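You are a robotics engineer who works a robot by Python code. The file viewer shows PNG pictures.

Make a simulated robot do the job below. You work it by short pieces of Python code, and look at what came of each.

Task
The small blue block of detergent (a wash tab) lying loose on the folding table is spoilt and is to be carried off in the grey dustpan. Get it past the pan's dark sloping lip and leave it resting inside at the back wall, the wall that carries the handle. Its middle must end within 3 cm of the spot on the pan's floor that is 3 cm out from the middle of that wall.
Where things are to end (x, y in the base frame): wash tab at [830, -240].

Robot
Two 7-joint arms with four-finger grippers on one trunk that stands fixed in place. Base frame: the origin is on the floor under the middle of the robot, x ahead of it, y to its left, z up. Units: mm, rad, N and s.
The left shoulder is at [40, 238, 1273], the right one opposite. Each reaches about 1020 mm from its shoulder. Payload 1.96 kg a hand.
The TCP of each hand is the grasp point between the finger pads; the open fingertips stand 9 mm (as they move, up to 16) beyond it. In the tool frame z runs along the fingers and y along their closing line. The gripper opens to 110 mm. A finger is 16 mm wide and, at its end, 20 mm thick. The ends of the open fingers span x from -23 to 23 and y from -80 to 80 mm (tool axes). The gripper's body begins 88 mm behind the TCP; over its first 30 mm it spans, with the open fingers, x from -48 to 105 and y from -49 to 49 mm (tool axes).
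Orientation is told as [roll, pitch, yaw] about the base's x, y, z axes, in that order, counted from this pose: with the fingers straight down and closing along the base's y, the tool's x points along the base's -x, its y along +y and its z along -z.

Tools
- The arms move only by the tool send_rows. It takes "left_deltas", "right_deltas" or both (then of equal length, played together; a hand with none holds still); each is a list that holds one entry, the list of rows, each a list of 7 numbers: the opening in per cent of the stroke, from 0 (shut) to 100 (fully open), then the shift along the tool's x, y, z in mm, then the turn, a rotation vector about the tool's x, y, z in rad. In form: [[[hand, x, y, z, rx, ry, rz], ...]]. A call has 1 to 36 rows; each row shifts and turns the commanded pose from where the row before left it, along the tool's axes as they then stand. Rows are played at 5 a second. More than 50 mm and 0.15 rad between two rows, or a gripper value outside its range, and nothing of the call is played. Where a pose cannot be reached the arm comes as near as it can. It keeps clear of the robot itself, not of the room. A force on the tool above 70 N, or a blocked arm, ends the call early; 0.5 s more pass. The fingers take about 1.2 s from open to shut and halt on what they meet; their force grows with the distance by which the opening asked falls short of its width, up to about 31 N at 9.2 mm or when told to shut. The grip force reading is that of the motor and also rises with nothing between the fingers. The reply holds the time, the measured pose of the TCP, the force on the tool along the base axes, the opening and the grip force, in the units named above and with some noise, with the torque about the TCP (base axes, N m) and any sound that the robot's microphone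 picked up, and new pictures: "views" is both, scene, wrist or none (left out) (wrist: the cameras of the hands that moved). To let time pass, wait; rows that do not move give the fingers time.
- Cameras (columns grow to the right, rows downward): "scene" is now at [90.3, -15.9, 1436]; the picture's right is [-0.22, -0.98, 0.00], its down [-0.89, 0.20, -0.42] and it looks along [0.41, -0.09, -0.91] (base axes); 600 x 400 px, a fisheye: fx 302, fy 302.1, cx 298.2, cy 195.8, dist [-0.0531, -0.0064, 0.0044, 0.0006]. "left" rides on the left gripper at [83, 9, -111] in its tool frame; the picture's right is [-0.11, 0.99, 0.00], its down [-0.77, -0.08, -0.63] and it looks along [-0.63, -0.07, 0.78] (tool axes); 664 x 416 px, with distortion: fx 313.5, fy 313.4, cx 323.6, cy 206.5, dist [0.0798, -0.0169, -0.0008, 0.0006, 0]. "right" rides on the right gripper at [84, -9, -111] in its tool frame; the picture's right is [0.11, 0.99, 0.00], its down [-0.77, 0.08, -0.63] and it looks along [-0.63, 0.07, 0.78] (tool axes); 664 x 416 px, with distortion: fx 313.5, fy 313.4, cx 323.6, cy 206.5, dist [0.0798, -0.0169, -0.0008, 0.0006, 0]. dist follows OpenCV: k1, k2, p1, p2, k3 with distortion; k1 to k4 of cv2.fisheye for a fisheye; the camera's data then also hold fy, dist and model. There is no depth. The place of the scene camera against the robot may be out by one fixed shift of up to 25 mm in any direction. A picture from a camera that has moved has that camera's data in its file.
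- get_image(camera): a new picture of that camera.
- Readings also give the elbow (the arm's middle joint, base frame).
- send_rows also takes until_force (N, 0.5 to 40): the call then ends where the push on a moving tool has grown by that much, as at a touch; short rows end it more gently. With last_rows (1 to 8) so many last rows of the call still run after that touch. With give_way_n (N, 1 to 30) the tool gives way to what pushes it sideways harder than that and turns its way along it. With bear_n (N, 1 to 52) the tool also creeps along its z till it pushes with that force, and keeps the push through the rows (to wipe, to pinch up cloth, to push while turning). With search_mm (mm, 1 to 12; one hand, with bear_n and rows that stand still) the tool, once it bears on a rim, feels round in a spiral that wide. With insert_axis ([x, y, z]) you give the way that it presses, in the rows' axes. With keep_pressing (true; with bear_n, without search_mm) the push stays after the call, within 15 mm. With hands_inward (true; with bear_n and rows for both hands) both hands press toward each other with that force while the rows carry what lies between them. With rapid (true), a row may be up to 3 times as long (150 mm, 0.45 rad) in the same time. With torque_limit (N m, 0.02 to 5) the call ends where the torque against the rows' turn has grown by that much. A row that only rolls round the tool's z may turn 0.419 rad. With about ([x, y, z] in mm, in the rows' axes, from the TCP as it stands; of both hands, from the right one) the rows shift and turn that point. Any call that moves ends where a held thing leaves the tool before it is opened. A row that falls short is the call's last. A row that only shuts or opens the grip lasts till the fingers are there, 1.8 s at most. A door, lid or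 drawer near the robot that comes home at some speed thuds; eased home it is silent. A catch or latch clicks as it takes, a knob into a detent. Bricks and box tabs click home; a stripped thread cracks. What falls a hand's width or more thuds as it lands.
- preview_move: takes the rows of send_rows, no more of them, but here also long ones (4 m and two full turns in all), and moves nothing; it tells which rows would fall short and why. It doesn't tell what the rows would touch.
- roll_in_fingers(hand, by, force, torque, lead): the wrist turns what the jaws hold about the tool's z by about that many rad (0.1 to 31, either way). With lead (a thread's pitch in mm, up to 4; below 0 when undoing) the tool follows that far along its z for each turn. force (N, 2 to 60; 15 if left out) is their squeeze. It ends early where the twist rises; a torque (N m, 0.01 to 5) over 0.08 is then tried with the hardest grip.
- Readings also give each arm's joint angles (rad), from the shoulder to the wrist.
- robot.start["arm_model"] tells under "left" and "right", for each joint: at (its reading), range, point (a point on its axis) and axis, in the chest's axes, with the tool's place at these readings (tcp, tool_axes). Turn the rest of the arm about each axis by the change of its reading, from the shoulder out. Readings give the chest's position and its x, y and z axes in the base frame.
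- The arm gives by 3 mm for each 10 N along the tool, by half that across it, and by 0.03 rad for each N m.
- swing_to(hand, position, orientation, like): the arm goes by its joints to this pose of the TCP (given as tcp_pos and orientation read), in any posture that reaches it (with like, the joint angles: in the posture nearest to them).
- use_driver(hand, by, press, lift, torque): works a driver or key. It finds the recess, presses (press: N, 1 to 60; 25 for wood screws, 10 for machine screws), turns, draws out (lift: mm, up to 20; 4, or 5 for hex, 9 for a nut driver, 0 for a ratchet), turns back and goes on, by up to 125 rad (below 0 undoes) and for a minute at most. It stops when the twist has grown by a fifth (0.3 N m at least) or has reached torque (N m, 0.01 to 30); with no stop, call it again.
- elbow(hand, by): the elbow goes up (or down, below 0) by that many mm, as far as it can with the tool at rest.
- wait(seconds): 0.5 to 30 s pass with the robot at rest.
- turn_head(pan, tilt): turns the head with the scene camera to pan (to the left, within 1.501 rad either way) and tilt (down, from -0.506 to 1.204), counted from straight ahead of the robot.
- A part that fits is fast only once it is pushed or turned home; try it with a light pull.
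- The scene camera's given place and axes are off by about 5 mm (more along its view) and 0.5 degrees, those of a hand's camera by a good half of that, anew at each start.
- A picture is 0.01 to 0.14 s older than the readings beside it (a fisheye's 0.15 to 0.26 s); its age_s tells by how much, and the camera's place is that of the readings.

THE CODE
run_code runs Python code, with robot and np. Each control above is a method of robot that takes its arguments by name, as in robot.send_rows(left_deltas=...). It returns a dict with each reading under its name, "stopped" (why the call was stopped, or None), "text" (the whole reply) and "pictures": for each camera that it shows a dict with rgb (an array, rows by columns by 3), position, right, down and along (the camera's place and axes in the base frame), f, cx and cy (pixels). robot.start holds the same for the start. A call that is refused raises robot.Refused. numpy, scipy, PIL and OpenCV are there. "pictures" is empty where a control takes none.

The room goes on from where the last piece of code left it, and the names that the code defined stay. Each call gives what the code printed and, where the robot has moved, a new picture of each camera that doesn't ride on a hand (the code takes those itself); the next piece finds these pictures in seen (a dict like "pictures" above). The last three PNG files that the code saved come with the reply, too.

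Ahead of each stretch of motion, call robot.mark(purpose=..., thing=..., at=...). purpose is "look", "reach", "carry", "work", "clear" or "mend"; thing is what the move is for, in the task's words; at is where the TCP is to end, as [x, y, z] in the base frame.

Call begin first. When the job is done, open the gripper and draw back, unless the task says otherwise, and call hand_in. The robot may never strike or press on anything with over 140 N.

Request:
begin()

```text
The code runs in /workdir/runs/start0.
time_s: 0.0
left_tcp_pos: [693.3, -32.3, 1058.0]
left_orientation: [0.0, 0.001, -0.453]
left_ft_force: [-0.4, 0.0, -0.1]
left_ft_torque: [0.02, -0.02, 0.01]
left_width: 109.8
left_grip_force: 0.0
left_joint angles: [1.4, 0.045, -1.178, 1.098, 2.077, -2.304, 1.367]
left_elbow: [477.7, 226.6, 1211.8]
right_tcp_pos: [266.4, -634.8, 1144.5]
right_orientation: [-0.001, 0.0, 0.001]
right_ft_force: [-0.1, 0.0, 0.2]
right_ft_torque: [-0.04, 0.02, 0.0]
right_width: 109.9
right_grip_force: 0.1
right_joint angles: [1.611, 0.209, 1.311, 2.065, 0.628, 2.215, 0.059]
right_elbow: [464.9, -360.9, 1296.7]
chest position: [-0.7, -0.3, 1272.0]
chest axes: [[1.0, 0.0, 0.0], [0.0, 1.0, 0.0], [0.0, 0.0, 1.0]]
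head pan, tilt: [-0.222, 1.141]
at 0 s; pictures: scene
```

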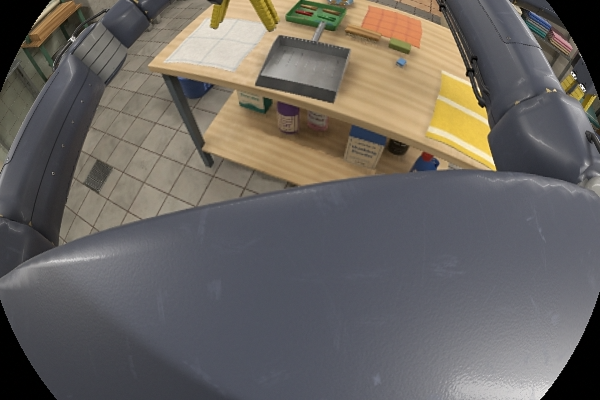

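```python
from PIL import Image
import cv2
s=robot.start
print(s.keys())
for k,v in s.items():
    if k not in('pictures','text'): print(k,v)
for k,p in s['pictures'].items():
    print(k,{a:b for a,b in p.items() if a!='rgb'})
im=s['pictures']['scene']['rgb']
Image.fromarray(im[0:200,130:530]).resize((1600,800),Image.LANCZOS).save('a.png')
for c in ['left','right']:
    r=robot.get_image(camera=c)
    p=r['pictures'][c]
    print({a:b for a,b in p.items() if a!='rgb'})
    Image.fromarray(p['rgb']).resize((1328,832),Image.LANCZOS).save(c+'.png')
    globals()['p0_'+c]=p
```

```text
dict_keys(['stopped', 'text', 'time_s', 'left_tcp_pos', 'left_orientation', 'left_ft_force', 'left_ft_torque', 'left_width', 'left_grip_force', 'left_joint angles', 'left_elbow', 'right_tcp_pos', 'right_orientation', 'right_ft_force', 'right_ft_torque', 'right_width', 'right_grip_force', 'right_joint angles', 'right_elbow', 'chest position', 'chest axes', 'head pan, tilt', 'pictures', 'arm_model'])
stopped None
time_s 0.0
left_tcp_pos [693.3, -32.3, 1058.0]
left_orientation [0.0, 0.001, -0.453]
left_ft_force [-0.4, 0.0, -0.1]
left_ft_torque [0.02, -0.02, 0.01]
left_width 109.8
left_grip_force 0.0
left_joint angles [1.4, 0.045, -1.178, 1.098, 2.077, -2.304, 1.367]
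left_elbow [477.7, 226.6, 1211.8]
right_tcp_pos [266.4, -634.8, 1144.5]
right_orientation [-0.001, 0.0, 0.001]
right_ft_force [-0.1, 0.0, 0.2]
right_ft_torque [-0.04, 0.02, 0.0]
right_width 109.9
right_grip_force 0.1
right_joint angles [1.611, 0.209, 1.311, 2.065, 0.628, 2.215, 0.059]
right_elbow [464.9, -360.9, 1296.7]
chest position [-0.7, -0.3, 1272.0]
chest axes [[1.0, 0.0, 0.0], [0.0, 1.0, 0.0], [0.0, 0.0, 1.0]]
head pan, tilt [-0.222, 1.141]
arm_model {'left': {'at': [1.39923, 0.04485, -1.17792, 1.09781, 2.07677, -2.30401, 1.36677], 'range': [[-1.15192, 2.96706], [-0.40143, 2.56563], [-2.56563, 2.56563], [0.03491, 2.51327], [-2.86234, 2.86234], [-2.86234, 2.86234], [-3.00197, 3.00197]], 'point': [[40.0, 161.1, 0.0], [40.0, 238.3, 0.0], [170.7, 244.3, -22.6], [479.1, 227.6, -63.2], [566.2, 154.8, -46.1], [693.0, -32.3, 12.7], [693.0, -32.3, -42.3]], 'axis': [[0.0, -1.0, 0.0], [0.1707, 0.0, 0.9853], [-0.9843, -0.0448, 0.1705], [-0.1408, -0.3825, -0.9132], [-0.543, 0.8011, -0.2519], [-0.8396, 0.2125, 0.5], [-0.0002, 0.0001, 1.0]], 'slides': [False, False, False, False, False, False, False], 'tcp': [693.0, -32.3, -215.1], 'tool_axes': [[-0.8996, 0.4367, -0.0002], [0.4367, 0.8996, 0.0], [0.0002, -0.0001, -1.0]]}, 'right': {'at': [1.61146, 0.20996, 1.31057, 2.06525, 0.62762, 2.21535, 0.05917], 'range': [[-1.15192, 2.96706], [-0.40143, 2.56563], [-2.56563, 2.56563], [0.03491, 2.51327], [-2.86234, 2.86234], [-2.86234, 2.86234], [-3.00197, 3.00197]], 'point': [[40.0, -161.1, 0.0], [40.0, -238.3, 0.0], [169.7, -266.0, 5.3], [465.4, -361.8, 25.8], [419.1, -463.3, 52.9], [267.3, -634.5, 99.6], [267.3, -634.5, 44.6]], 'axis': [[0.0, -1.0, 0.0], [0.0406, 0.0, -0.9992], [0.9772, -0.2085, 0.0397], [-0.0144, -0.2516, -0.9677], [-0.6501, -0.733, 0.2003], [0.0511, -0.8644, -0.5002],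 [0.0, 0.0001, -1.0]], 'slides': [False, False, False, False, False, False, False], 'tcp': [267.3, -634.5, -128.2], 'tool_axes': [[-1.0, 0.0001, 0.0], [0.0001, 1.0, 0.0001], [0.0, 0.0001, -1.0]]}}
scene {'position': array([  90.3,  -15.9, 1436. ]), 'right': array([-0.2198, -0.9755,  0.    ]), 'down': array([-0.8869,  0.1998, -0.4165]), 'along': array([ 0.4063, -0.0915, -0.9091]), 'f': 302.0, 'cx': 298.2, 'cy': 195.8, 'fy': 302.1, 'dist': array([-0.0531, -0.0064,  0.0044,  0.0006]), 'model': 'fisheye', 'age_s': 0.174}
right {'position': array([ 185.4, -642.4, 1255.9]), 'right': array([-1.076e-01,  9.942e-01,  9.000e-04]), 'down': array([0.7727, 0.0831, 0.6292]), 'along': array([ 0.6255,  0.0685, -0.7772]), 'f': 313.5, 'cx': 323.6, 'cy': 206.5, 'fy': 313.4, 'dist': array([ 0.0798, -0.0169, -0.0008,  0.0006,  0.    ]), 'model': 'radial', 'age_s': 0.037}
left {'position': array([ 623. ,   13.3, 1168.7]), 'right': array([5.294e-01, 8.484e-01, 4.000e-04]), 'down': array([ 0.6587, -0.4114,  0.6299]), 'along': array([ 0.5346, -0.3333, -0.7767]), 'f': 313.5, 'cx': 323.6, 'cy': 206.5, 'fy': 313.4, 'dist': array([ 0.0798, -0.0169, -0.0008,  0.0006,  0.    ]), 'model': 'radial', 'age_s': 0.029}
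{'position': array([ 623. ,   13.3, 1168.7]), 'right': array([5.294e-01, 8.484e-01, 4.000e-04]), 'down': array([ 0.6587, -0.4114,  0.6299]), 'along': array([ 0.5346, -0.3333, -0.7767]), 'f': 313.5, 'cx': 323.6, 'cy': 206.5, 'fy': 313.4, 'dist': array([ 0.0798, -0.0169, -0.0008,  0.0006,  0.    ]), 'model': 'radial', 'age_s': 0.029}
{'position': array([ 185.4, -642.4, 1255.9]), 'right': array([-1.076e-01,  9.942e-01,  9.000e-04]), 'down': array([0.7727, 0.0831, 0.6292]), 'along': array([ 0.6255,  0.0685, -0.7772]), 'f': 313.5, 'cx': 323.6, 'cy': 206.5, 'fy': 313.4, 'dist': array([ 0.0798, -0.0169, -0.0008,  0.0006,  0.    ]), 'model': 'radial', 'age_s': 0.037}
at 0 s; pictures: a.png, left.png, right.png
```

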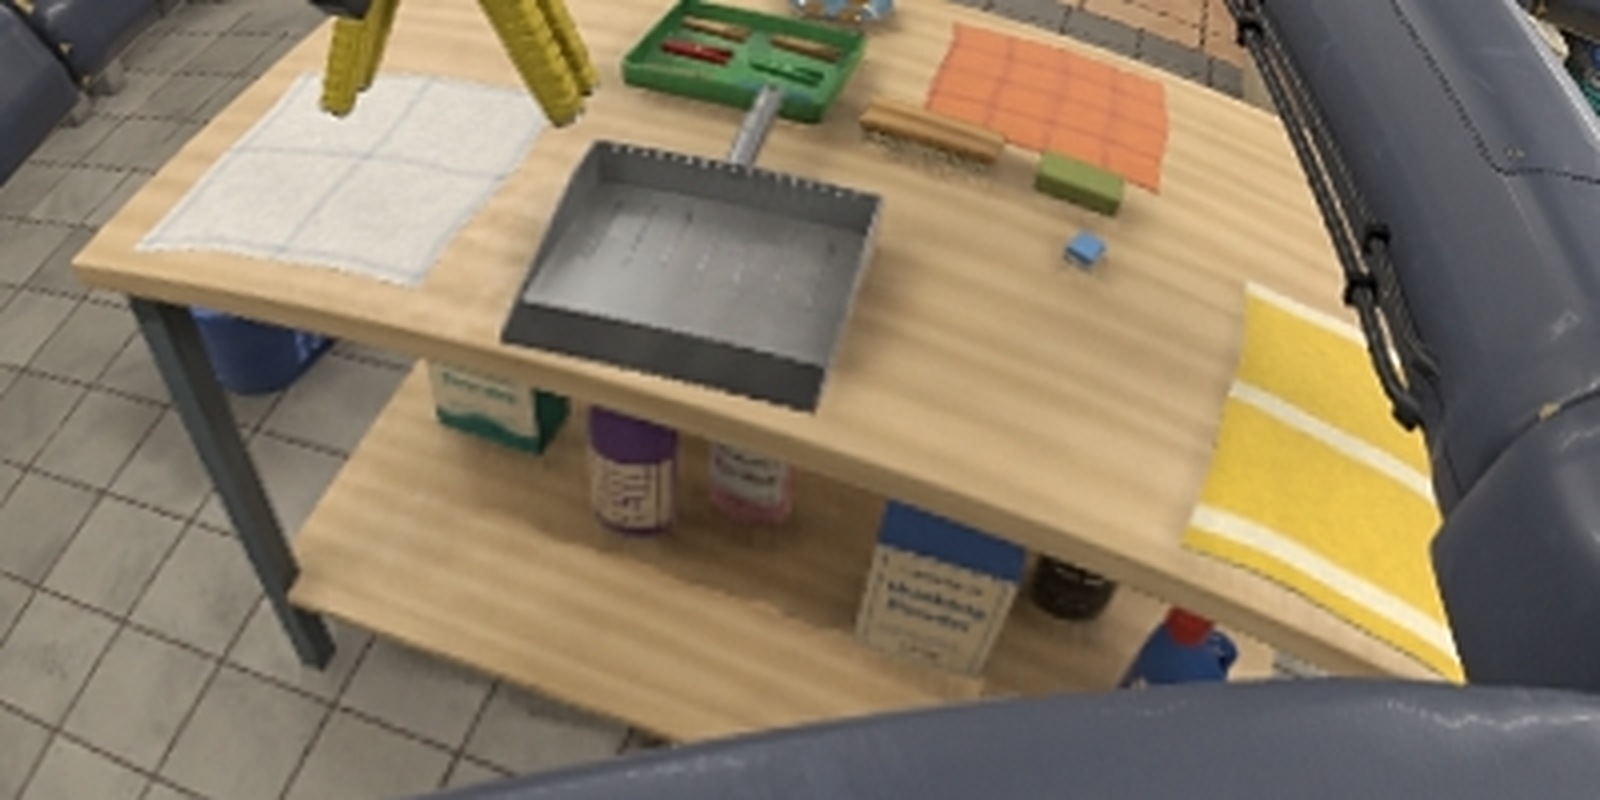

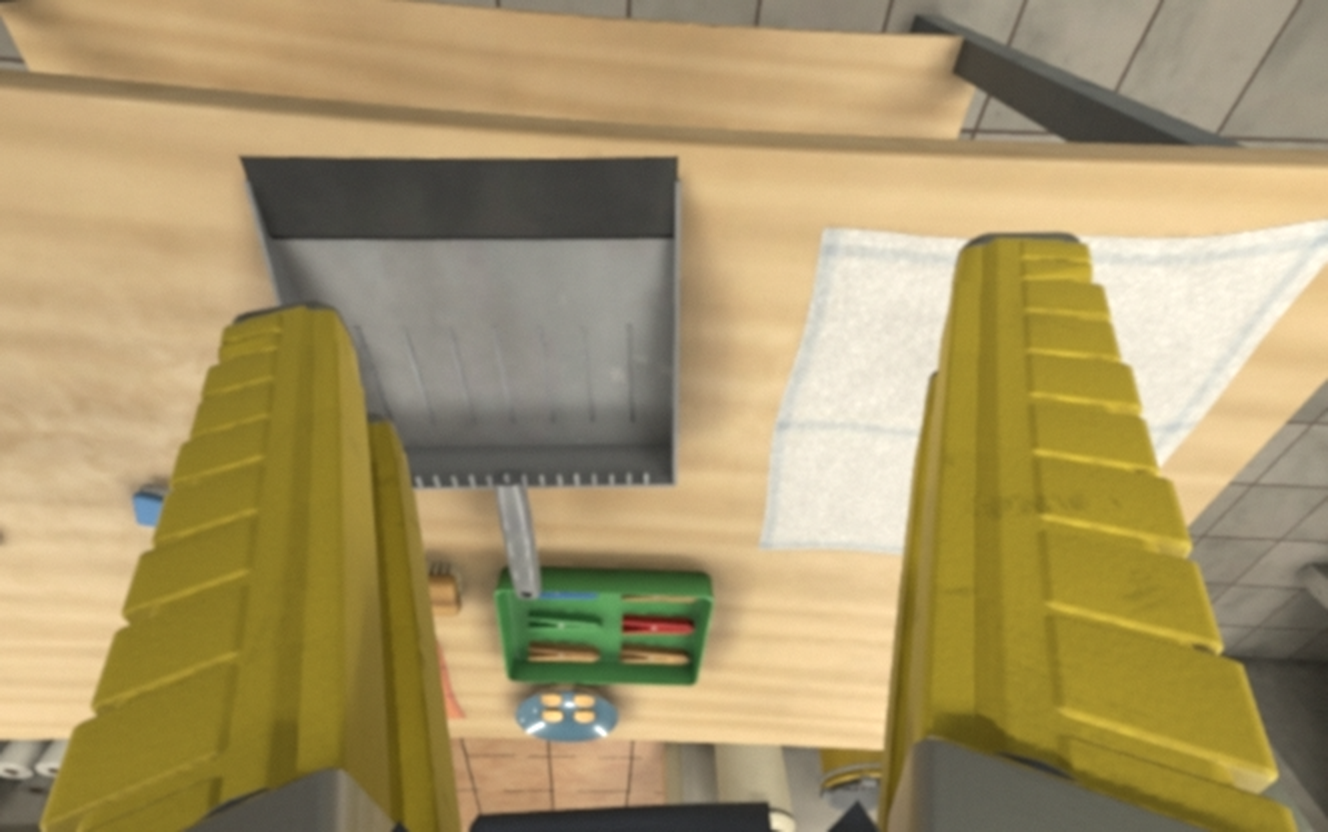

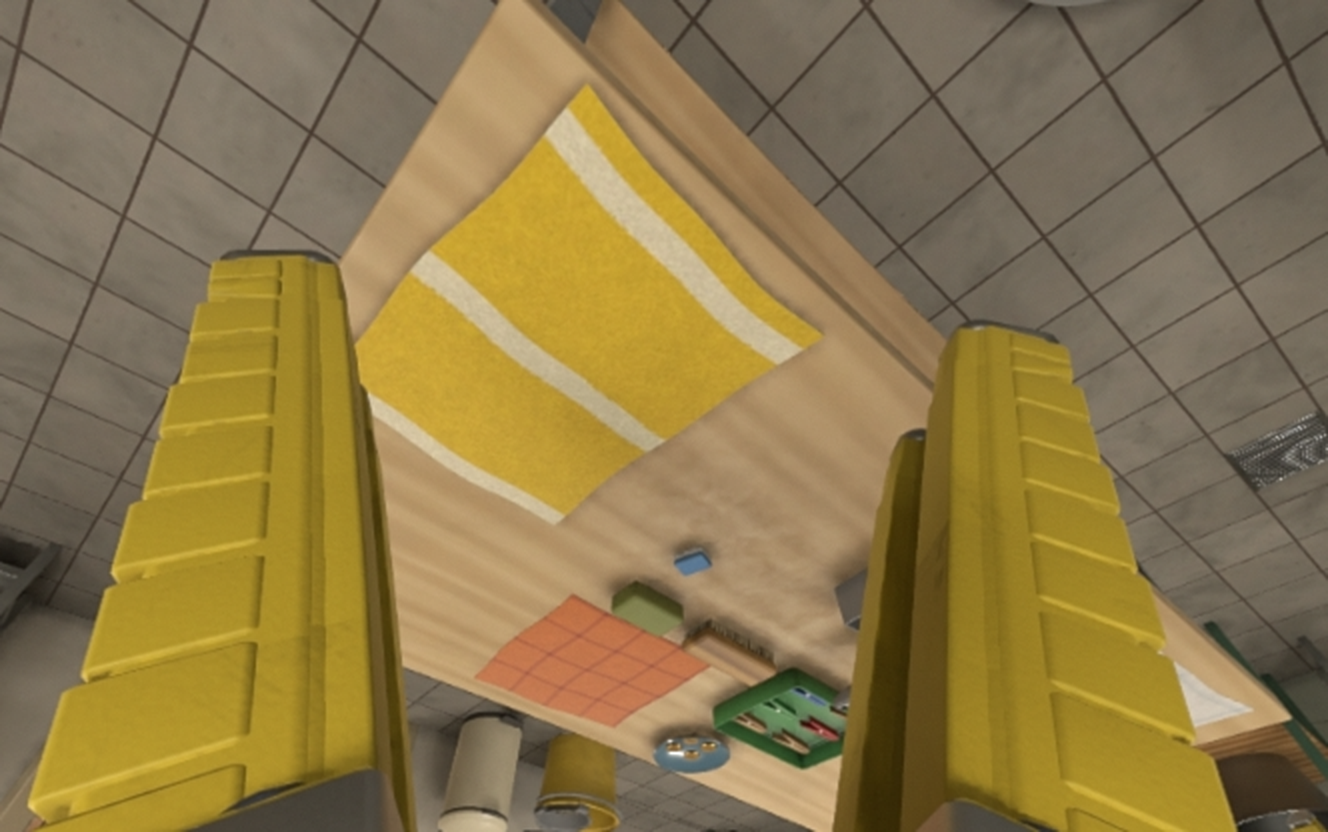

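```python
from scipy.spatial.transform import Rotation as Rot
def K(p): return np.array([[p['f'],0,p['cx']],[0,p['fy'],p['cy']],[0,0,1.]])
def Rc(p): return np.array([p['right'],p['down'],p['along']]).T
def ray(p,uv):
    pt=np.array(uv,float).reshape(1,1,2)
    if p['model']=='fisheye': n=cv2.fisheye.undistortPoints(pt,K(p),np.array(p['dist'],float))
    else: n=cv2.undistortPoints(pt,K(p),np.array(p['dist'],float))
    d=Rc(p)@np.array([*n.ravel(),1.]); return np.array(p['position'],float),d/np.linalg.norm(d)
def proj(p,X):
    X=np.array(X,float).reshape(-1,3); c=(X-p['position'])@Rc(p)
    if p['model']=='fisheye': uv,_=cv2.fisheye.projectPoints(c.reshape(-1,1,3),np.zeros(3),np.zeros(3),K(p),np.array(p['dist'],float))
    else: uv,_=cv2.projectPoints(c.reshape(-1,1,3),np.zeros(3),np.zeros(3),K(p),np.array(p['dist'],float))
    return uv.reshape(-1,2)
def onz(p,uv,z):
    o,d=ray(p,uv); return o+d*(z-o[2])/d[2]
def tri(*obs):
    A=np.zeros((3,3));b=np.zeros(3);rs=[]
    for p,uv in obs:
        o,d=ray(p,uv);M=np.eye(3)-np.outer(d,d);A+=M;b+=M@o;rs.append((M,o))
    X=np.linalg.solve(A,b);return X.round(1),[round(float(np.linalg.norm(M@(X-o))),1) for M,o in rs]
def crop(p,u0,v0,u1,v1,k,name):
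    Image.fromarray(p['rgb'][v0:v1,u0:u1]).resize(((u1-u0)*k,(v1-v0)*k),Image.BICUBIC).save(name)
S=s['pictures']['scene'];L=p0_left;R_=p0_right
sa=lambda u,v:(130+(u+.5)/4-.5,(v+.5)/4-.5)
h=lambda u,v:((u+.5)/2-.5,(v+.5)/2-.5)
print('lipL',tri((S,sa(501,341)),(L,h(678,157))))
print('lipR',tri((S,sa(816,411)),(L,h(241,156))))
print('liptopL',tri((S,sa(523,303)),(L,h(673,237))))
print('liptopR',tri((S,sa(823,368)),(L,h(273,238))))
print('backtopL',tri((S,sa(596,143)),(L,h(675,485))))
print('handle end',tri((S,sa(771,90)),(L,h(527,596))))
print('cloth',tri((S,sa(420,285)),(L,h(824,229))))
print('tab',tri((S,sa(1085,244)),(R_,h(692,563))))
print('yellow',tri((S,sa(1183,545)),(R_,h(822,336))))
print('yellow2',tri((S,sa(1249,283)),(R_,h(558,524))))
print('orange',tri((S,sa(1159,192)),(R_,h(574,595))))
crop(R_,300,255,390,325,12,'a.png');crop(S,370,35,430,80,16,'b.png');crop(L,50,225,110,280,14,'c.png')
```

```text
lipL (array([716.8, -29.7, 841.1]), [2.7, 2.7])
lipR (array([ 606. , -225. ,  830.7]), [6.4, 6.4])
liptopL (array([750. , -51.3, 844.2]), [1.8, 1.8])
liptopR (array([ 641.4, -242.2,  836.2]), [4.2, 4.2])
backtopL (array([ 880.8, -128.9,  886.1]), [4.6, 4.6])
handle end (array([ 924.5, -283.3,  889.1]), [6.5, 6.5])
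cloth (array([784.3,  19.5, 853. ]), [0.9, 0.9])
tab (array([ 776.8, -528. ,  806.1]), [10.6, 10.6])
yellow (array([ 462.8, -464. ,  803.3]), [10.3, 10.3])
yellow2 (array([ 732.2, -684.1,  798.3]), [9.0, 9.0])
orange (array([ 870.4, -662.3,  792.6]), [9.5, 9.5])
at 0 s; pictures: a.png, b.png, c.png
```

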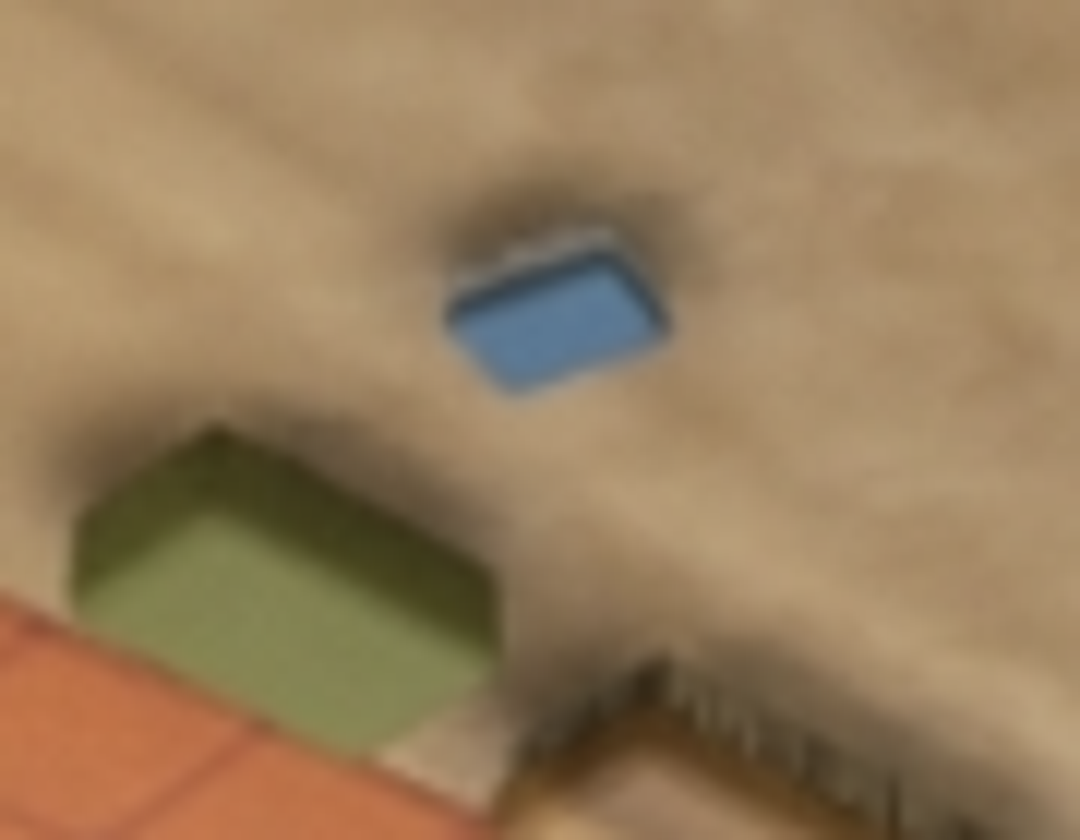

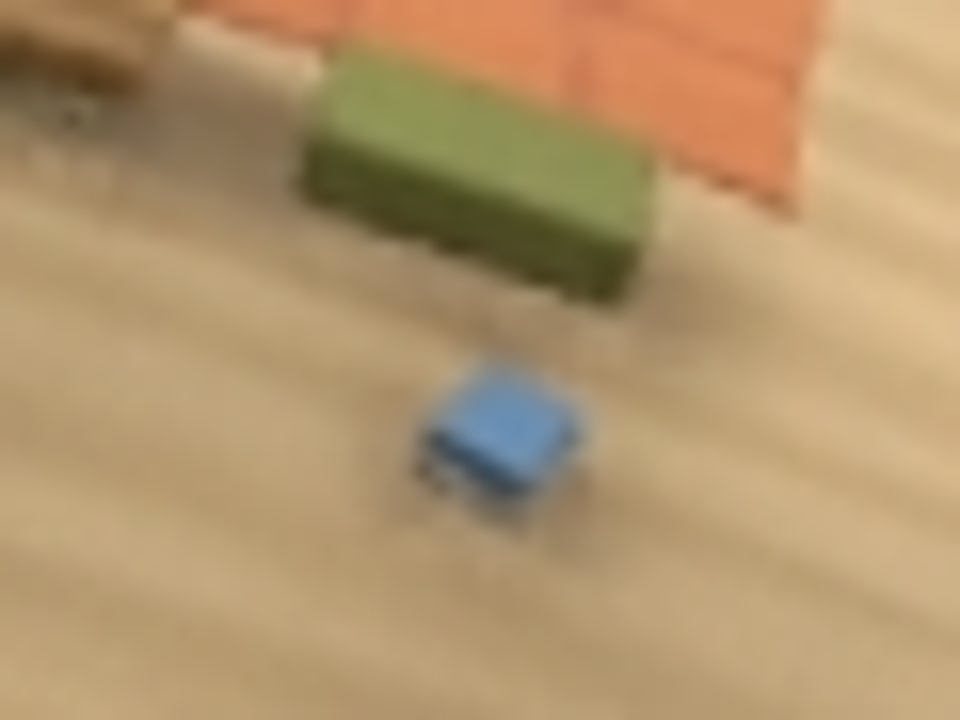

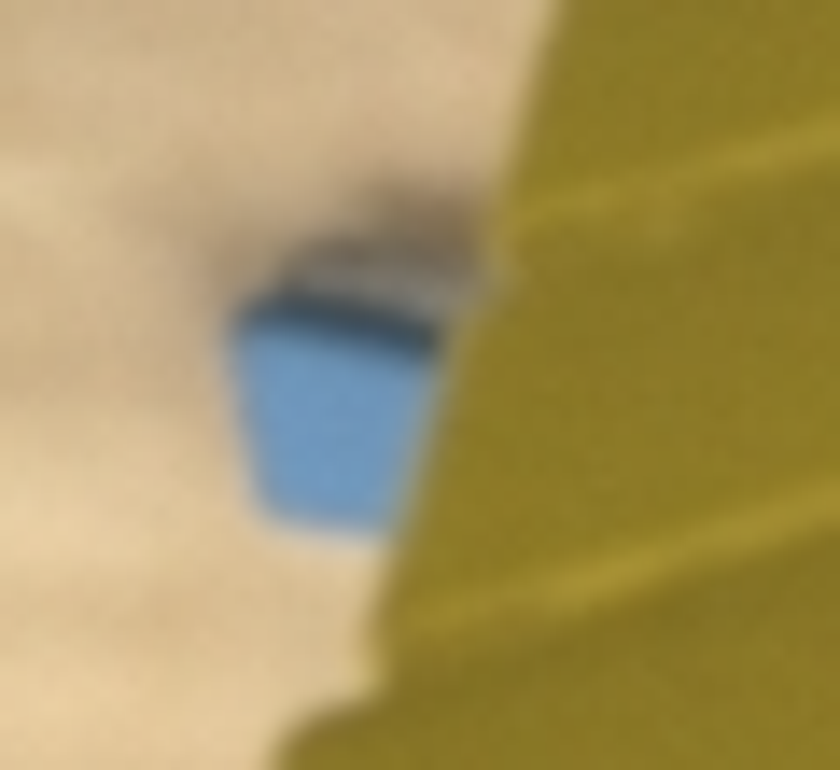

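```python
crop(R_,300,300,440,400,9,'a.png');crop(L,200,230,380,380,7,'b.png');crop(S,245,0,385,110,9,'c.png')
```

```text
at 0 s; pictures: a.png, b.png, c.png
```

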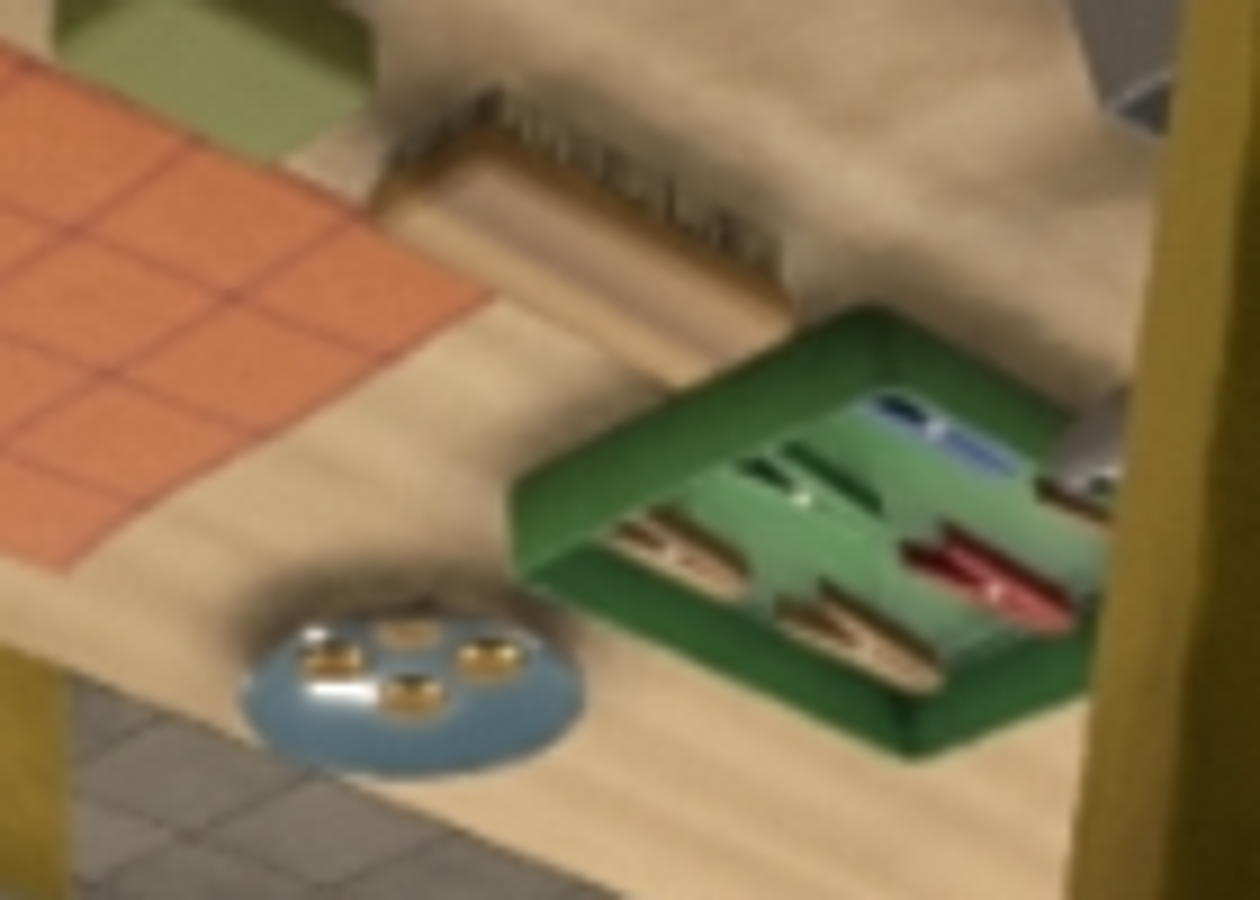

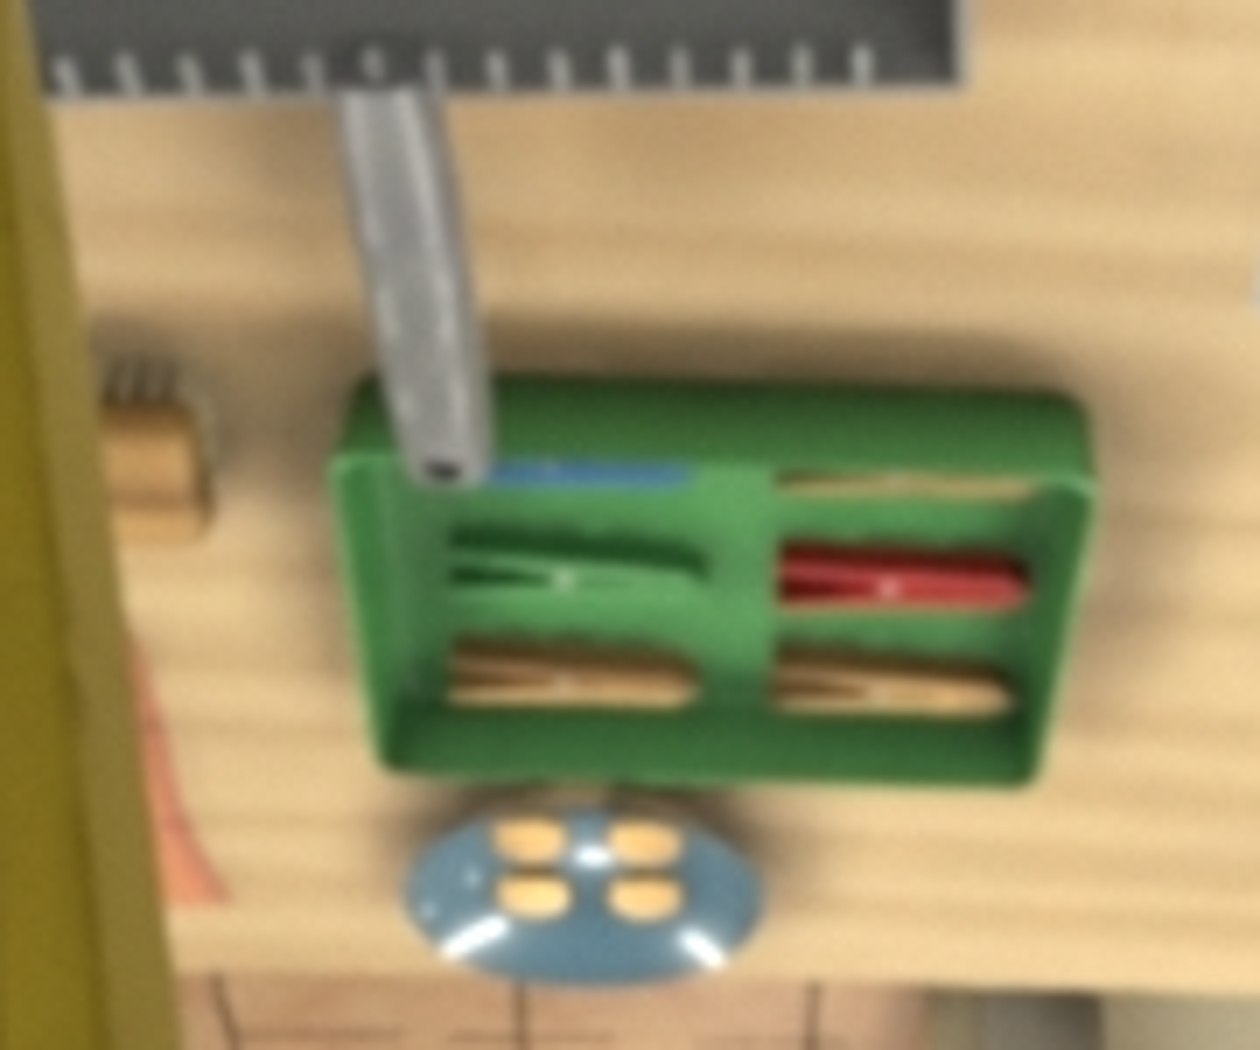

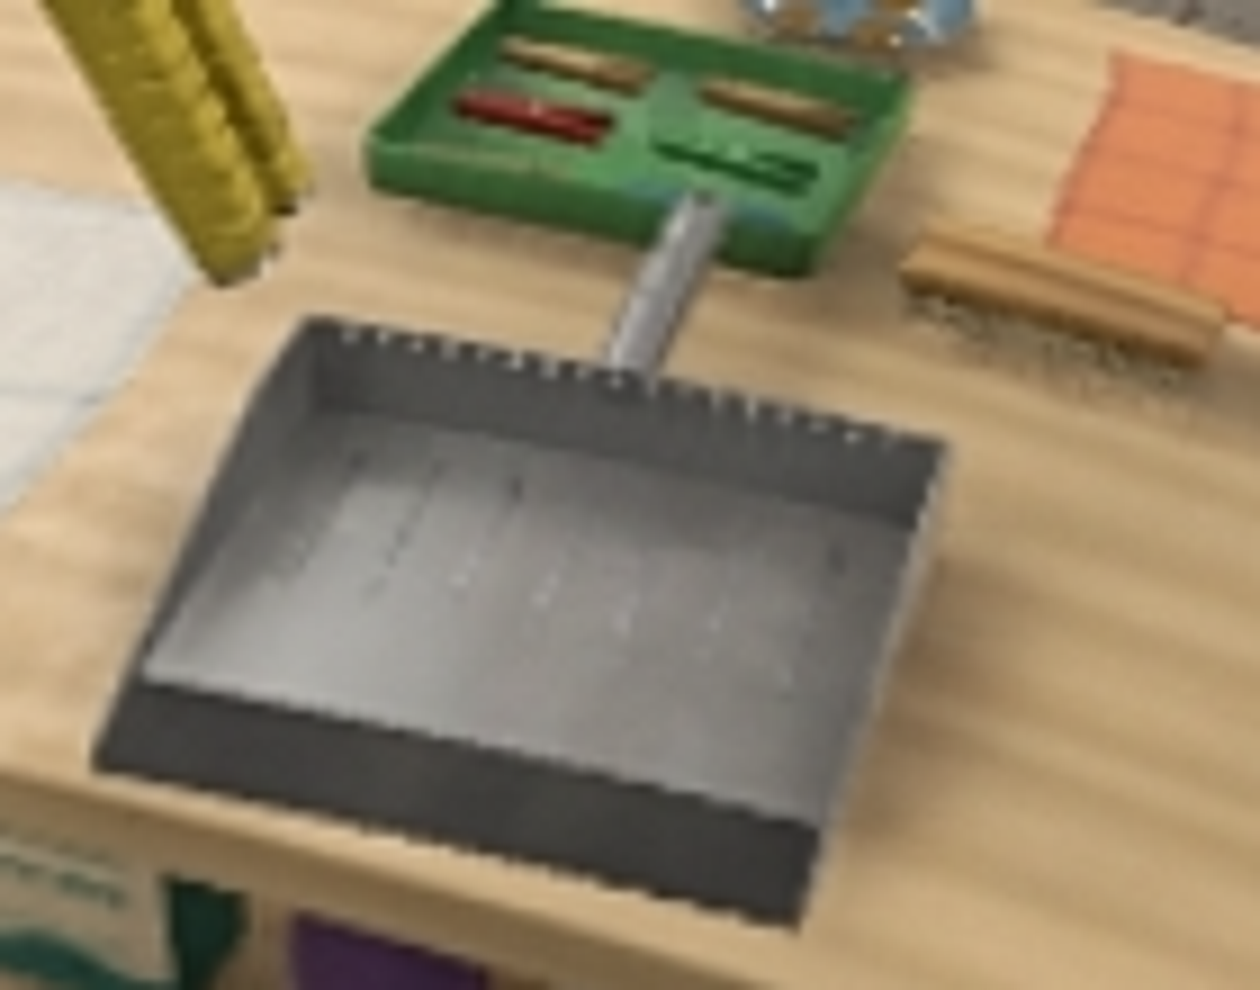

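```python
from scipy.optimize import least_squares
cc=lambda u0,v0,k:(lambda u,v:(u0+(u+.5)/k-.5,v0+(v+.5)/k-.5))
ra=cc(300,300,9);lb=cc(200,230,7);sc=cc(245,0,9);r2=cc(300,255,12);s2=cc(370,35,16);l2=cc(50,225,14)
pts={
'red':(dict(R=ra(993,592),L=lb(888,588),S=sc(537,106)),None),
'green':(dict(R=ra(802,497),L=lb(565,580),S=sc(739,150)),None),
'orangefar':(dict(R=ra(65,575),L=lb(233,903),S=sc(1115,50)),1),
'lipL':(dict(S=sc(90,768),L=h(678,157)),1),
'lipR':(dict(S=sc(800,930),L=h(241,156)),1),
'liptL':(dict(S=sc(143,677),L=h(673,237)),None),
'liptR':(dict(S=sc(818,827),L=h(273,238)),None),
'backtL':(dict(S=sc(305,316),L=lb(966,88)),None),
'backtR':(dict(S=sc(950,440),R=ra(1108,112)),None),
'hole':(dict(S=sc(705,198),L=lb(441,470)),None),
'hroot':(dict(S=sc(632,372),L=lb(390,92)),None),
'cloth':(dict(S=sa(420,285),L=h(824,229)),1),
'y1':(dict(S=sa(1183,545),R=h(822,336)),1),
'y2':(dict(S=sa(1249,283),R=h(558,524)),1),
'or':(dict(S=s2(797,218),R=h(574,595)),1),
'tabA':(dict(S=s2(522,485),R=r2(606,264),L=l2(228,330)),None),
'tabB':(dict(S=s2(585,412),R=r2(450,325),L=l2(265,520)),None),
'tabC':(dict(S=s2(500,362),R=r2(512,398)),None),
'tabD':(dict(S=s2(428,425),R=r2(662,338)),None),
}
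cams=dict(S=S,L=L,R=R_)
def adj(p,x):
    q=dict(p);q['position']=p['position']+x[:3];M=Rot.from_rotvec(x[3:]).as_matrix()
    for k in('right','down','along'):q[k]=M@p[k]
    return q
X0=np.array([tri(*[(cams[c],uv) for c,uv in o.items()])[0] for o,_ in pts.values()])
def res(x):
    r=[];cs={}
    for i,c in enumerate('SLR'):
        cs[c]=adj(cams[c],x[6*i:6*i+6]);r+=list(x[6*i:6*i+3]/(13 if c=='S' else 2.5))+list(x[6*i+3:6*i+6]/(0.007 if c=='S' else 0.004))
    zt=x[18];X=x[19:].reshape(-1,3)
    for (o,dz),P in zip(pts.values(),X):
        for c,uv in o.items(): r+=list((proj(cs[c],P)[0]-uv)/0.6)
        if dz is not None:r.append((P[2]-zt-dz)/1.0)
    return np.array(r)
sol=least_squares(res,np.r_[np.zeros(18),830,X0.ravel()],x_scale='jac')
x=sol.x;np.set_printoptions(suppress=True,precision=3)
print(x[:18].reshape(3,6),x[18],sol.cost, np.sqrt(np.linalg.inv(sol.jac.T@sol.jac)[18,18]))
PP=dict(zip(pts,x[19:].reshape(-1,3)))
for k,v in PP.items():print(k,v.round(1))
print(res(x).round(1))
xS,xL,xR=x[:18].reshape(3,6)
```

```text
[[-15.835   3.674  -1.953  -0.      0.007  -0.008]
 [  1.587  -1.3    -0.126   0.001  -0.005   0.001]
 [ -1.001   1.165   0.198   0.001   0.001   0.005]] 802.3888598015867 10.45011907631674 3.4890334894821993
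red [1106.5 -279.8  816.7]
green [1054.7 -355.3  816.1]
orangefar [1163.8 -580.1  803.1]
lipL [730.6 -32.7 803.3]
lipR [ 606.3 -237.4  803.1]
liptL [767.9 -57.7 806.4]
liptR [ 644.6 -257.5  809.6]
backtL [ 913.6 -142.8  849.5]
backtR [ 788.8 -348.   850. ]
hole [ 945.6 -303.8  862.6]
hroot [ 857.2 -250.7  841.5]
cloth [813.4  20.5 803.5]
y1 [ 448.5 -463.2  803.5]
y2 [ 709.  -678.4  803.9]
or [ 836.4 -655.1  803.3]
tabA [ 728.  -520.   816.7]
tabB [ 748.6 -545.9  817. ]
tabC [ 767.  -531.7  817.5]
tabD [ 749.8 -505.9  814.7]
[-1.2  0.3 -0.2 -0.1  1.  -1.1  0.6 -0.5 -0.1  0.3 -1.2  0.1 -0.4  0.5
  0.1  0.4  0.2  1.3  0.2 -0.2  0.3  0.3  0.6  0.6  0.3 -0.4  0.2  0.3
  0.5  0.2  0.3  0.3 -0.2  0.1  0.  -0.1 -0.3 -0.6  0.  -0.2  0.1 -0.1
 -0.8 -0.  -0.3  0.2 -0.3  0.1 -0.1  0.  -0.   0.7 -0.8  0.2 -0.4  0.3
 -0.4  0.1 -0.2 -0.   0.  -0.   0.  -0.   0.  -0.   0.  -0.3  0.5 -0.1
  0.2 -0.7  0.6 -0.2  0.2  0.1 -0.3 -0.  -0.1 -0.1  0.1 -1.3 -0.4 -0.5
 -0.8  0.5  0.3 -0.4  0.1 -0.1 -0.1  1.  -0.1  0.2  0.5  0.2 -0.4  0.8
  0.5  0.1  0.6  0.2 -0.2 -0.   0.1 -0.   0.  -0.   0.2 -0.   0.1]
at 0 s; pictures: none, as the robot has not moved
```

```python
R0=np.diag([-1.,1,-1])
def Rori(o): return Rot.from_euler('xyz',o).as_matrix()@R0
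def Ryl(yaw,lean): return Rori([0,-np.radians(lean),np.radians(yaw)])
def row(g,p0,Ra,p1,Rb): return [float(g),*map(float,Ra.T@(np.array(p1,float)-p0)),*map(float,Rot.from_matrix(Ra.T@Rb).as_rotvec())]
am=s['arm_model']['right'];ch=np.array(s['chest position'])
def fk(q):
    T=np.eye(4);P=[]
    for a,pt,ax,qi in zip(am['at'],am['point'],am['axis'],q):
        P.append(T[:3,:3]@pt+T[:3,3]+ch)
        M=Rot.from_rotvec(np.array(ax)/np.linalg.norm(ax)*(qi-a)).as_matrix();E=np.eye(4);E[:3,:3]=M;E[:3,3]=pt-M@pt;T=T@E
    return T[:3,:3]@am['tcp']+T[:3,3]+ch,T[:3,:3]@np.array(am['tool_axes']).T,np.array(P)
for e in [0.035,0.2,0.3,0.4,0.5,0.6,0.8]:
    q=np.array(am['at']);q[3]=e;P=fk(q)[2];print(e,np.linalg.norm(P[5]-P[1]))
pc=np.array(s['right_tcp_pos']);Rcur=Rori(s['right_orientation'])
for lean in [0,8,12,15,18]:
    Ra=Ryl(-54,lean);Rb=Ryl(-31,lean)
    W=[(pc,Rcur),(np.array([748,-526,820])-Ra[:,2]*90,Ra),(np.array([748,-526,818]),Ra),(np.array([745,-520,900]),Ra),(np.array([810,-230,900]),Rb),(np.array([828,-236,820]),Rb)]
    rows=[row(50,*W[i],*W[i+1]) for i in range(len(W)-1)]
    print(lean,Ra[:,2],[round(np.linalg.norm(p-R[:,2]*228-[40,-238,1273])) for p,R in W])
    print(robot.preview_move(right_deltas=[rows])['text'])
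```

```text
0.035 786.969592141964
0.2 788.6763465012808
0.3 787.1398899584692
0.4 783.6670559585033
0.5 778.2669402565951
0.6 770.9537012342494
0.8 750.6696944360432
0 [ 0.  0. -1.] [467, 776, 797, 773, 784, 819]
right hand would fall short: row 2, 5 (row 2: joint 7 at its end (1 is at the shoulder); short by 35.0 mm and 0.0 rad; no clear posture reaches the last pose from here; it does with the tool turned by [0.122, -0.506, 0.0] rad about the base axes)
8 [ 0.082 -0.113 -0.99 ] [467, 740, 772, 747, 758, 794]
right hand would fall short: row 5 (row 5: joint 7 at its end (1 is at the shoulder); short by 30.0 mm and 0.0 rad; no clear posture reaches the last pose from here; it does with the tool turned by [0.122, -0.506, 0.052] rad about the base axes)
12 [ 0.122 -0.168 -0.978] [467, 723, 761, 735, 745, 782]
right hand would fall short: row 5 (row 5: joint 7 at its end (1 is at the shoulder); short by 20.0 mm and 0.0 rad; another posture of the arm reaches the last pose)
15 [ 0.152 -0.209 -0.966] [467, 711, 752, 726, 736, 774]
right hand would fall short: row 5 (row 5: joint 7 at its end (1 is at the shoulder); short by 15.0 mm and 0.0 rad; another posture of the arm reaches the last pose)
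18 [ 0.182 -0.25  -0.951] [467, 699, 745, 718, 728, 766]
right hand would fall short: row 5 (row 5: joint 7 at its end (1 is at the shoulder); short by 9.0 mm and 0.0 rad; another posture of the arm reaches the last pose)
at 0 s; pictures: scene
```

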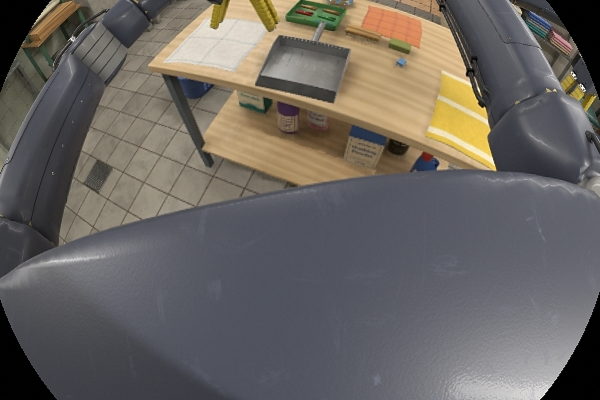

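```python
Rg=lambda hd,lean:Ryl(hd,lean)@np.diag([-1.,-1,1])
for l1,l2_ in [(4,8),(6,10),(8,12),(10,14)]:
    Ra=Rg(-54,l1);Rb=Rg(-31,l2_)
    W=[(pc,Rcur),(np.array([746,-524,820])-Ra[:,2]*90,Ra),(np.array([746,-524,816]),Ra),(np.array([742,-518,900]),Ra),(np.array([810,-230,900]),Rb),(np.array([826,-235,820]),Rb)]
    rows=[row(50,*W[i],*W[i+1]) for i in range(len(W)-1)]
    print(l1,l2_,[round(np.linalg.norm(p-R[:,2]*228-[40,-238,1273])) for p,R in W])
    print(robot.preview_move(right_deltas=[rows])['text'])
Sa=adj(S,xS);Ra_=adj(R_,xR);La=adj(L,xL)
print('soap',onz(Sa,s2(300,198),802),onz(Sa,s2(615,310),802),onz(Ra_,r2(218,425),802))
print('floor back',onz(Sa,sc(318,408),805),onz(Sa,sc(915,527),805),onz(La,h(660,445),805))
```

```text
4 8 [467, 755, 783, 757, 758, 792]
right hand would fall short: row 5 (row 5: the arm is stretched; short by 10.0 mm and 0.0 rad; no clear posture reaches the last pose from here; it does with the tool turned by [0.122, -0.506, 0.052] rad about the base axes)
6 10 [467, 746, 777, 750, 751, 786]
every row is in reach
8 12 [467, 738, 771, 744, 745, 781]
every row is in reach
10 14 [467, 729, 765, 738, 739, 775]
every row is in reach
soap [ 845.678 -523.369  802.   ] [ 802.113 -584.451  802.   ] [ 802.361 -583.963  802.   ]
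floor back [ 910.006 -144.595  805.   ] [ 793.145 -341.621  805.   ] [ 909.505 -152.663  805.   ]
at 0 s; pictures: scene
```

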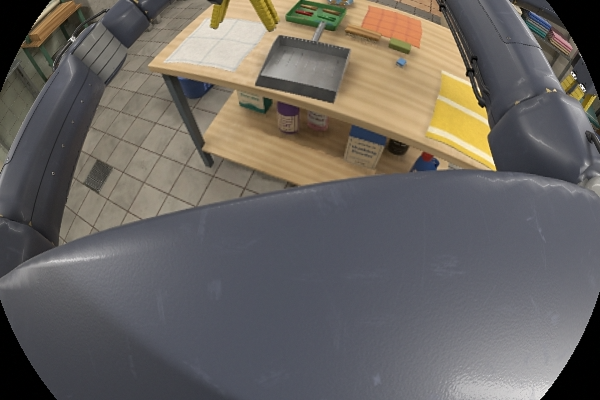

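```python
def ease(n,a=0.3):
    t=(np.arange(n*50)+.5)/(n*50);v=np.minimum(1,np.minimum(t,1-t)/a);v=np.sin(v*np.pi/2)**1.5
    c=np.cumsum(v);return (c/c[-1])[49::50]
def slerp(Ra,Rb,t): return Ra@Rot.from_rotvec(Rot.from_matrix(Ra.T@Rb).as_rotvec()*t).as_matrix()
def torows(p0,Ra,poses):
    rows=[]
    for g,p,Rb in poses: rows.append(row(g,p0,Ra,p,Rb));p0,Ra=np.array(p,float),Rb
    return rows
def line(p0,Ra,p1,Rb,g0,g1,n): return [(g0+(g1-g0)*t,p0+(p1-p0)*t,slerp(Ra,Rb,t)) for t in ease(n)]
def show(r):
    for k in ['stopped','time_s','right_tcp_pos','right_orientation','right_ft_force','right_ft_torque','right_width','right_grip_force','right_joint angles','right_elbow']: print(k,r.get(k))
    print([l for l in r['text'].split('\n') if not l.startswith(('left_','right_','chest','head','time'))])
Rp=Rg(-54,7)
pre=np.array([747,-525,820.])-Rp[:,2]*70
rows=torows(pc,Rcur,line(pc,Rcur,pre,Rp,100,50,20))
A=np.array(rows);print(np.linalg.norm(A[:,1:4],axis=1).max(),np.linalg.norm(A[:,4:],axis=1).max())
pv=robot.preview_move(right_deltas=[rows])['text'];print(pv)
if 'every row' in pv and np.linalg.norm(A[:,4:],axis=1).max()<0.15:
    robot.mark(purpose='reach',thing='wash tab',at=[747,-525,820])
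    r=robot.send_rows(right_deltas=[rows],views='wrist');show(r)
    P1=robot.get_image(camera='right')['pictures']['right'];crop(P1,0,0,664,416,2,'a.png')
    print(pre,proj(P1,[PP[k] for k in('tabA','tabB','tabC','tabD')]))
```

```text
37.61804178728084 0.14989128183408257
every row is in reach
stopped None
time_s 4.5
right_tcp_pos [744.7, -519.4, 889.6]
right_orientation [-0.004, 0.118, 2.196]
right_ft_force [-0.4, 0.0, 0.2]
right_ft_torque [0.01, 0.02, 0.02]
right_width 56.8
right_grip_force 2.8
right_joint angles [1.23, 0.024, 1.248, 0.791, 1.492, 1.728, -0.347]
right_elbow [458.1, -282.0, 1135.0]
["right joints allow a turn about the tool's z of: [3.316, -2.618]"]
[ 741.986 -518.098  889.478] [[343.992 153.645]
 [349.545 101.799]
 [310.666  98.98 ]
 [304.991 146.725]]
at 4 s; pictures: scene, a.png
```

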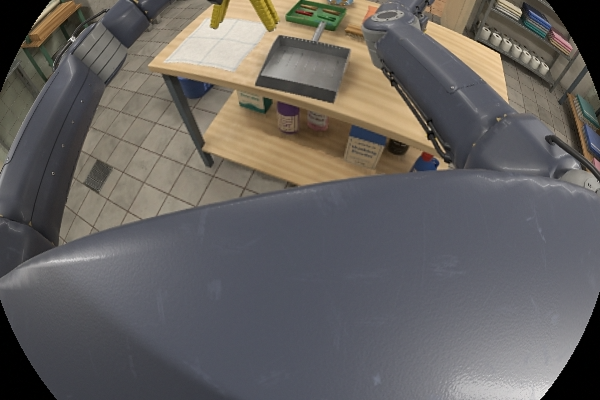

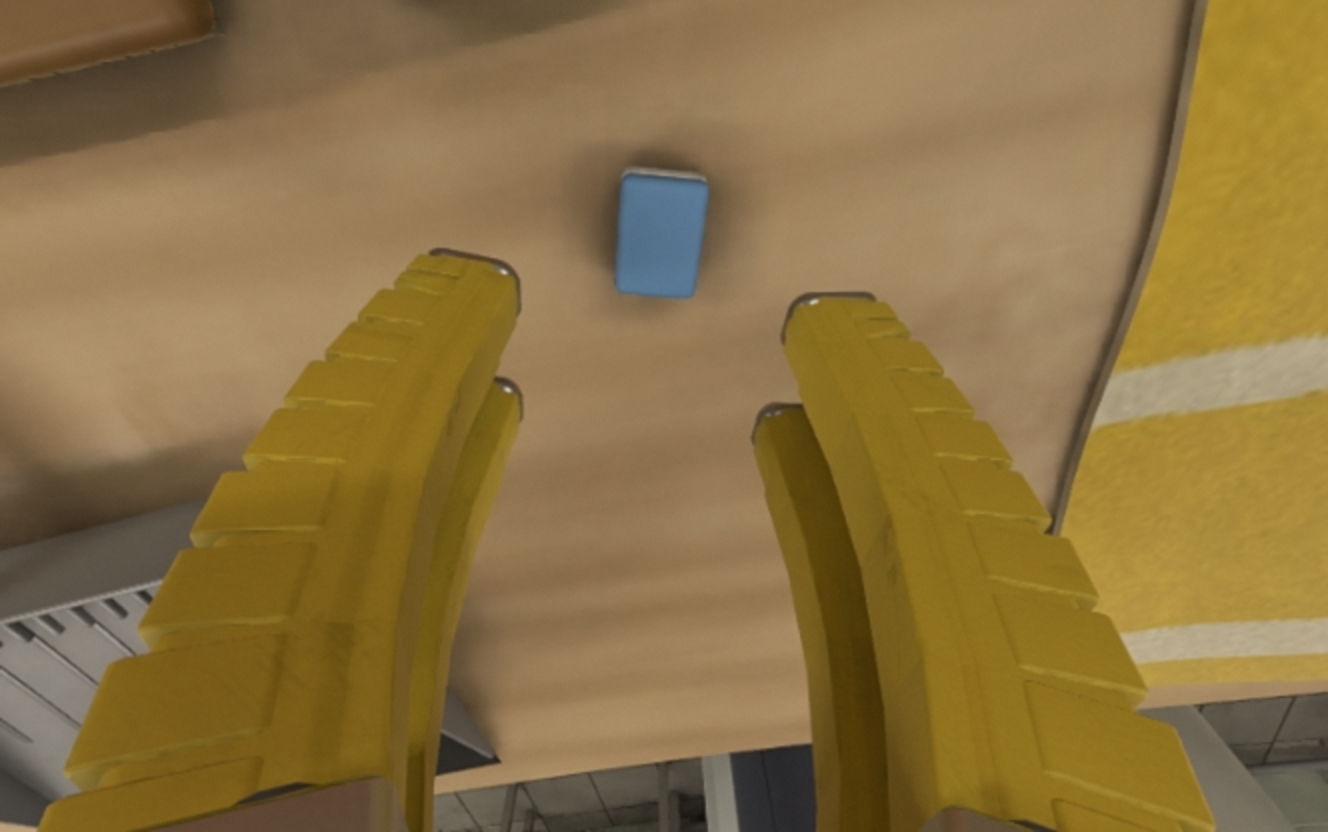

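```python
crop(P1,290,70,370,160,10,'a.png')
def adjc(p,x):
    M=Rc(p);return adj(p,np.r_[M@x[:3],M@x[3:]])
pts2={k:(dict(o),dz) for k,(o,dz) in pts.items() if not k.startswith('tab')}
pts2['lipR'][0]['P']=h(499,762)
cor=[h(694,298),h(709,183),h(621,175),h(615,293)]
cen=proj(P1,np.mean([onz(P1,c,816) for c in cor],axis=0))[0]
pts2['tab']=(dict(P=cen,R=r2(558,331),S=s2(508,421)),None)
cams['P']=P1;idx=dict(S=0,L=1,R=2,P=2)
def ba(pts2,zfix=None):
    X0=np.array([tri(*[(cams[c],uv) for c,uv in o.items()])[0] for o,_ in pts2.values()])
    def res(x):
        r=[]
        for i,c in enumerate('SLR'): r+=list(x[6*i:6*i+3]/(13 if c=='S' else 2.5))+list(x[6*i+3:6*i+6]/(0.007 if c=='S' else 0.004))
        cs={c:adjc(cams[c],x[6*idx[c]:6*idx[c]+6]) for c in cams}
        zt=x[18];X=x[19:].reshape(-1,3)
        if zfix:r.append((zt-zfix)/1.)
        for (o,dz),P in zip(pts2.values(),X):
            for c,uv in o.items(): r+=list((proj(cs[c],P)[0]-uv)/0.6)
            if dz is not None:r.append((P[2]-zt-dz)/1.0)
        return np.array(r)
    sol=least_squares(res,np.r_[np.zeros(18),802,X0.ravel()],x_scale='jac');x=sol.x
    print(x[:18].reshape(3,6),x[18],sol.cost,np.sqrt(np.linalg.inv(sol.jac.T@sol.jac)[18,18]))
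    return x,dict(zip(pts2,x[19:].reshape(-1,3)))
x2,PP2=ba(pts2)
for k,v in PP2.items():print(k,v.round(1))
P1a=adjc(P1,x2[12:18])
for P in (P1,P1a):
    C=np.array([onz(P,c,PP2['tab'][2]) for c in cor]);print(C.mean(0))
    for i in range(4):
        d=C[(i+1)%4]-C[i];print(np.linalg.norm(d).round(1),np.degrees(np.arctan2(d[1],d[0])).round(1))
# fingertips in tool frame
pm=np.array(r['right_tcp_pos']);Rm=Rori(r['right_orientation'])
for uv,xx in [((435,249),23),((505,262),23),((805,294),23),((870,293),23),((505,378),-7),((772,403),-7)]:
    o,d=ray(P1,h(*uv));o=Rm.T@(o-pm);d=Rm.T@d;print(uv,o+d*(xx-o[0])/d[0])
```

```text
[[ 0.715 14.888 -4.937 -0.006  0.005  0.006]
 [ 0.351  2.972  2.171 -0.004  0.002 -0.   ]
 [-0.966 -0.141 -0.249  0.     0.002 -0.004]] 801.6497436915843 9.648133764162631 2.688348502214256
red [1111.2 -282.3  815.3]
green [1058.9 -358.1  815. ]
orangefar [1168.4 -583.7  802.4]
lipL [732.5 -34.  802.6]
lipR [ 608.1 -239.5  802.5]
liptL [769.9 -59.  805.8]
liptR [ 646.4 -259.5  809.5]
backtL [ 916.6 -144.4  848.7]
backtR [ 792.1 -350.5  848.5]
hole [ 948.7 -305.9  862.3]
hroot [ 859.9 -252.6  841.1]
cloth [815.5  19.4 802.8]
y1 [ 450.2 -466.1  802.7]
y2 [ 711.6 -681.9  803.1]
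or [ 839.5 -658.6  802.5]
tab [ 750.5 -529.3  815.2]
[ 749.743 -529.64   815.241]
35.9 -52.6
26.1 36.9
36.3 127.5
26.0 -142.0
[ 750.44  -529.356  815.241]
35.9 -52.4
26.1 37.2
36.4 127.8
26.0 -141.8
(435, 249) [ 23.    -47.801  11.285]
(505, 262) [ 23.    -33.292   8.908]
(805, 294) [23.    29.517  7.883]
(870, 293) [23.    44.301 11.028]
(505, 378) [ -7.    -34.518   9.531]
(772, 403) [-7.    29.789  8.774]
at 4 s; pictures: a.png
```

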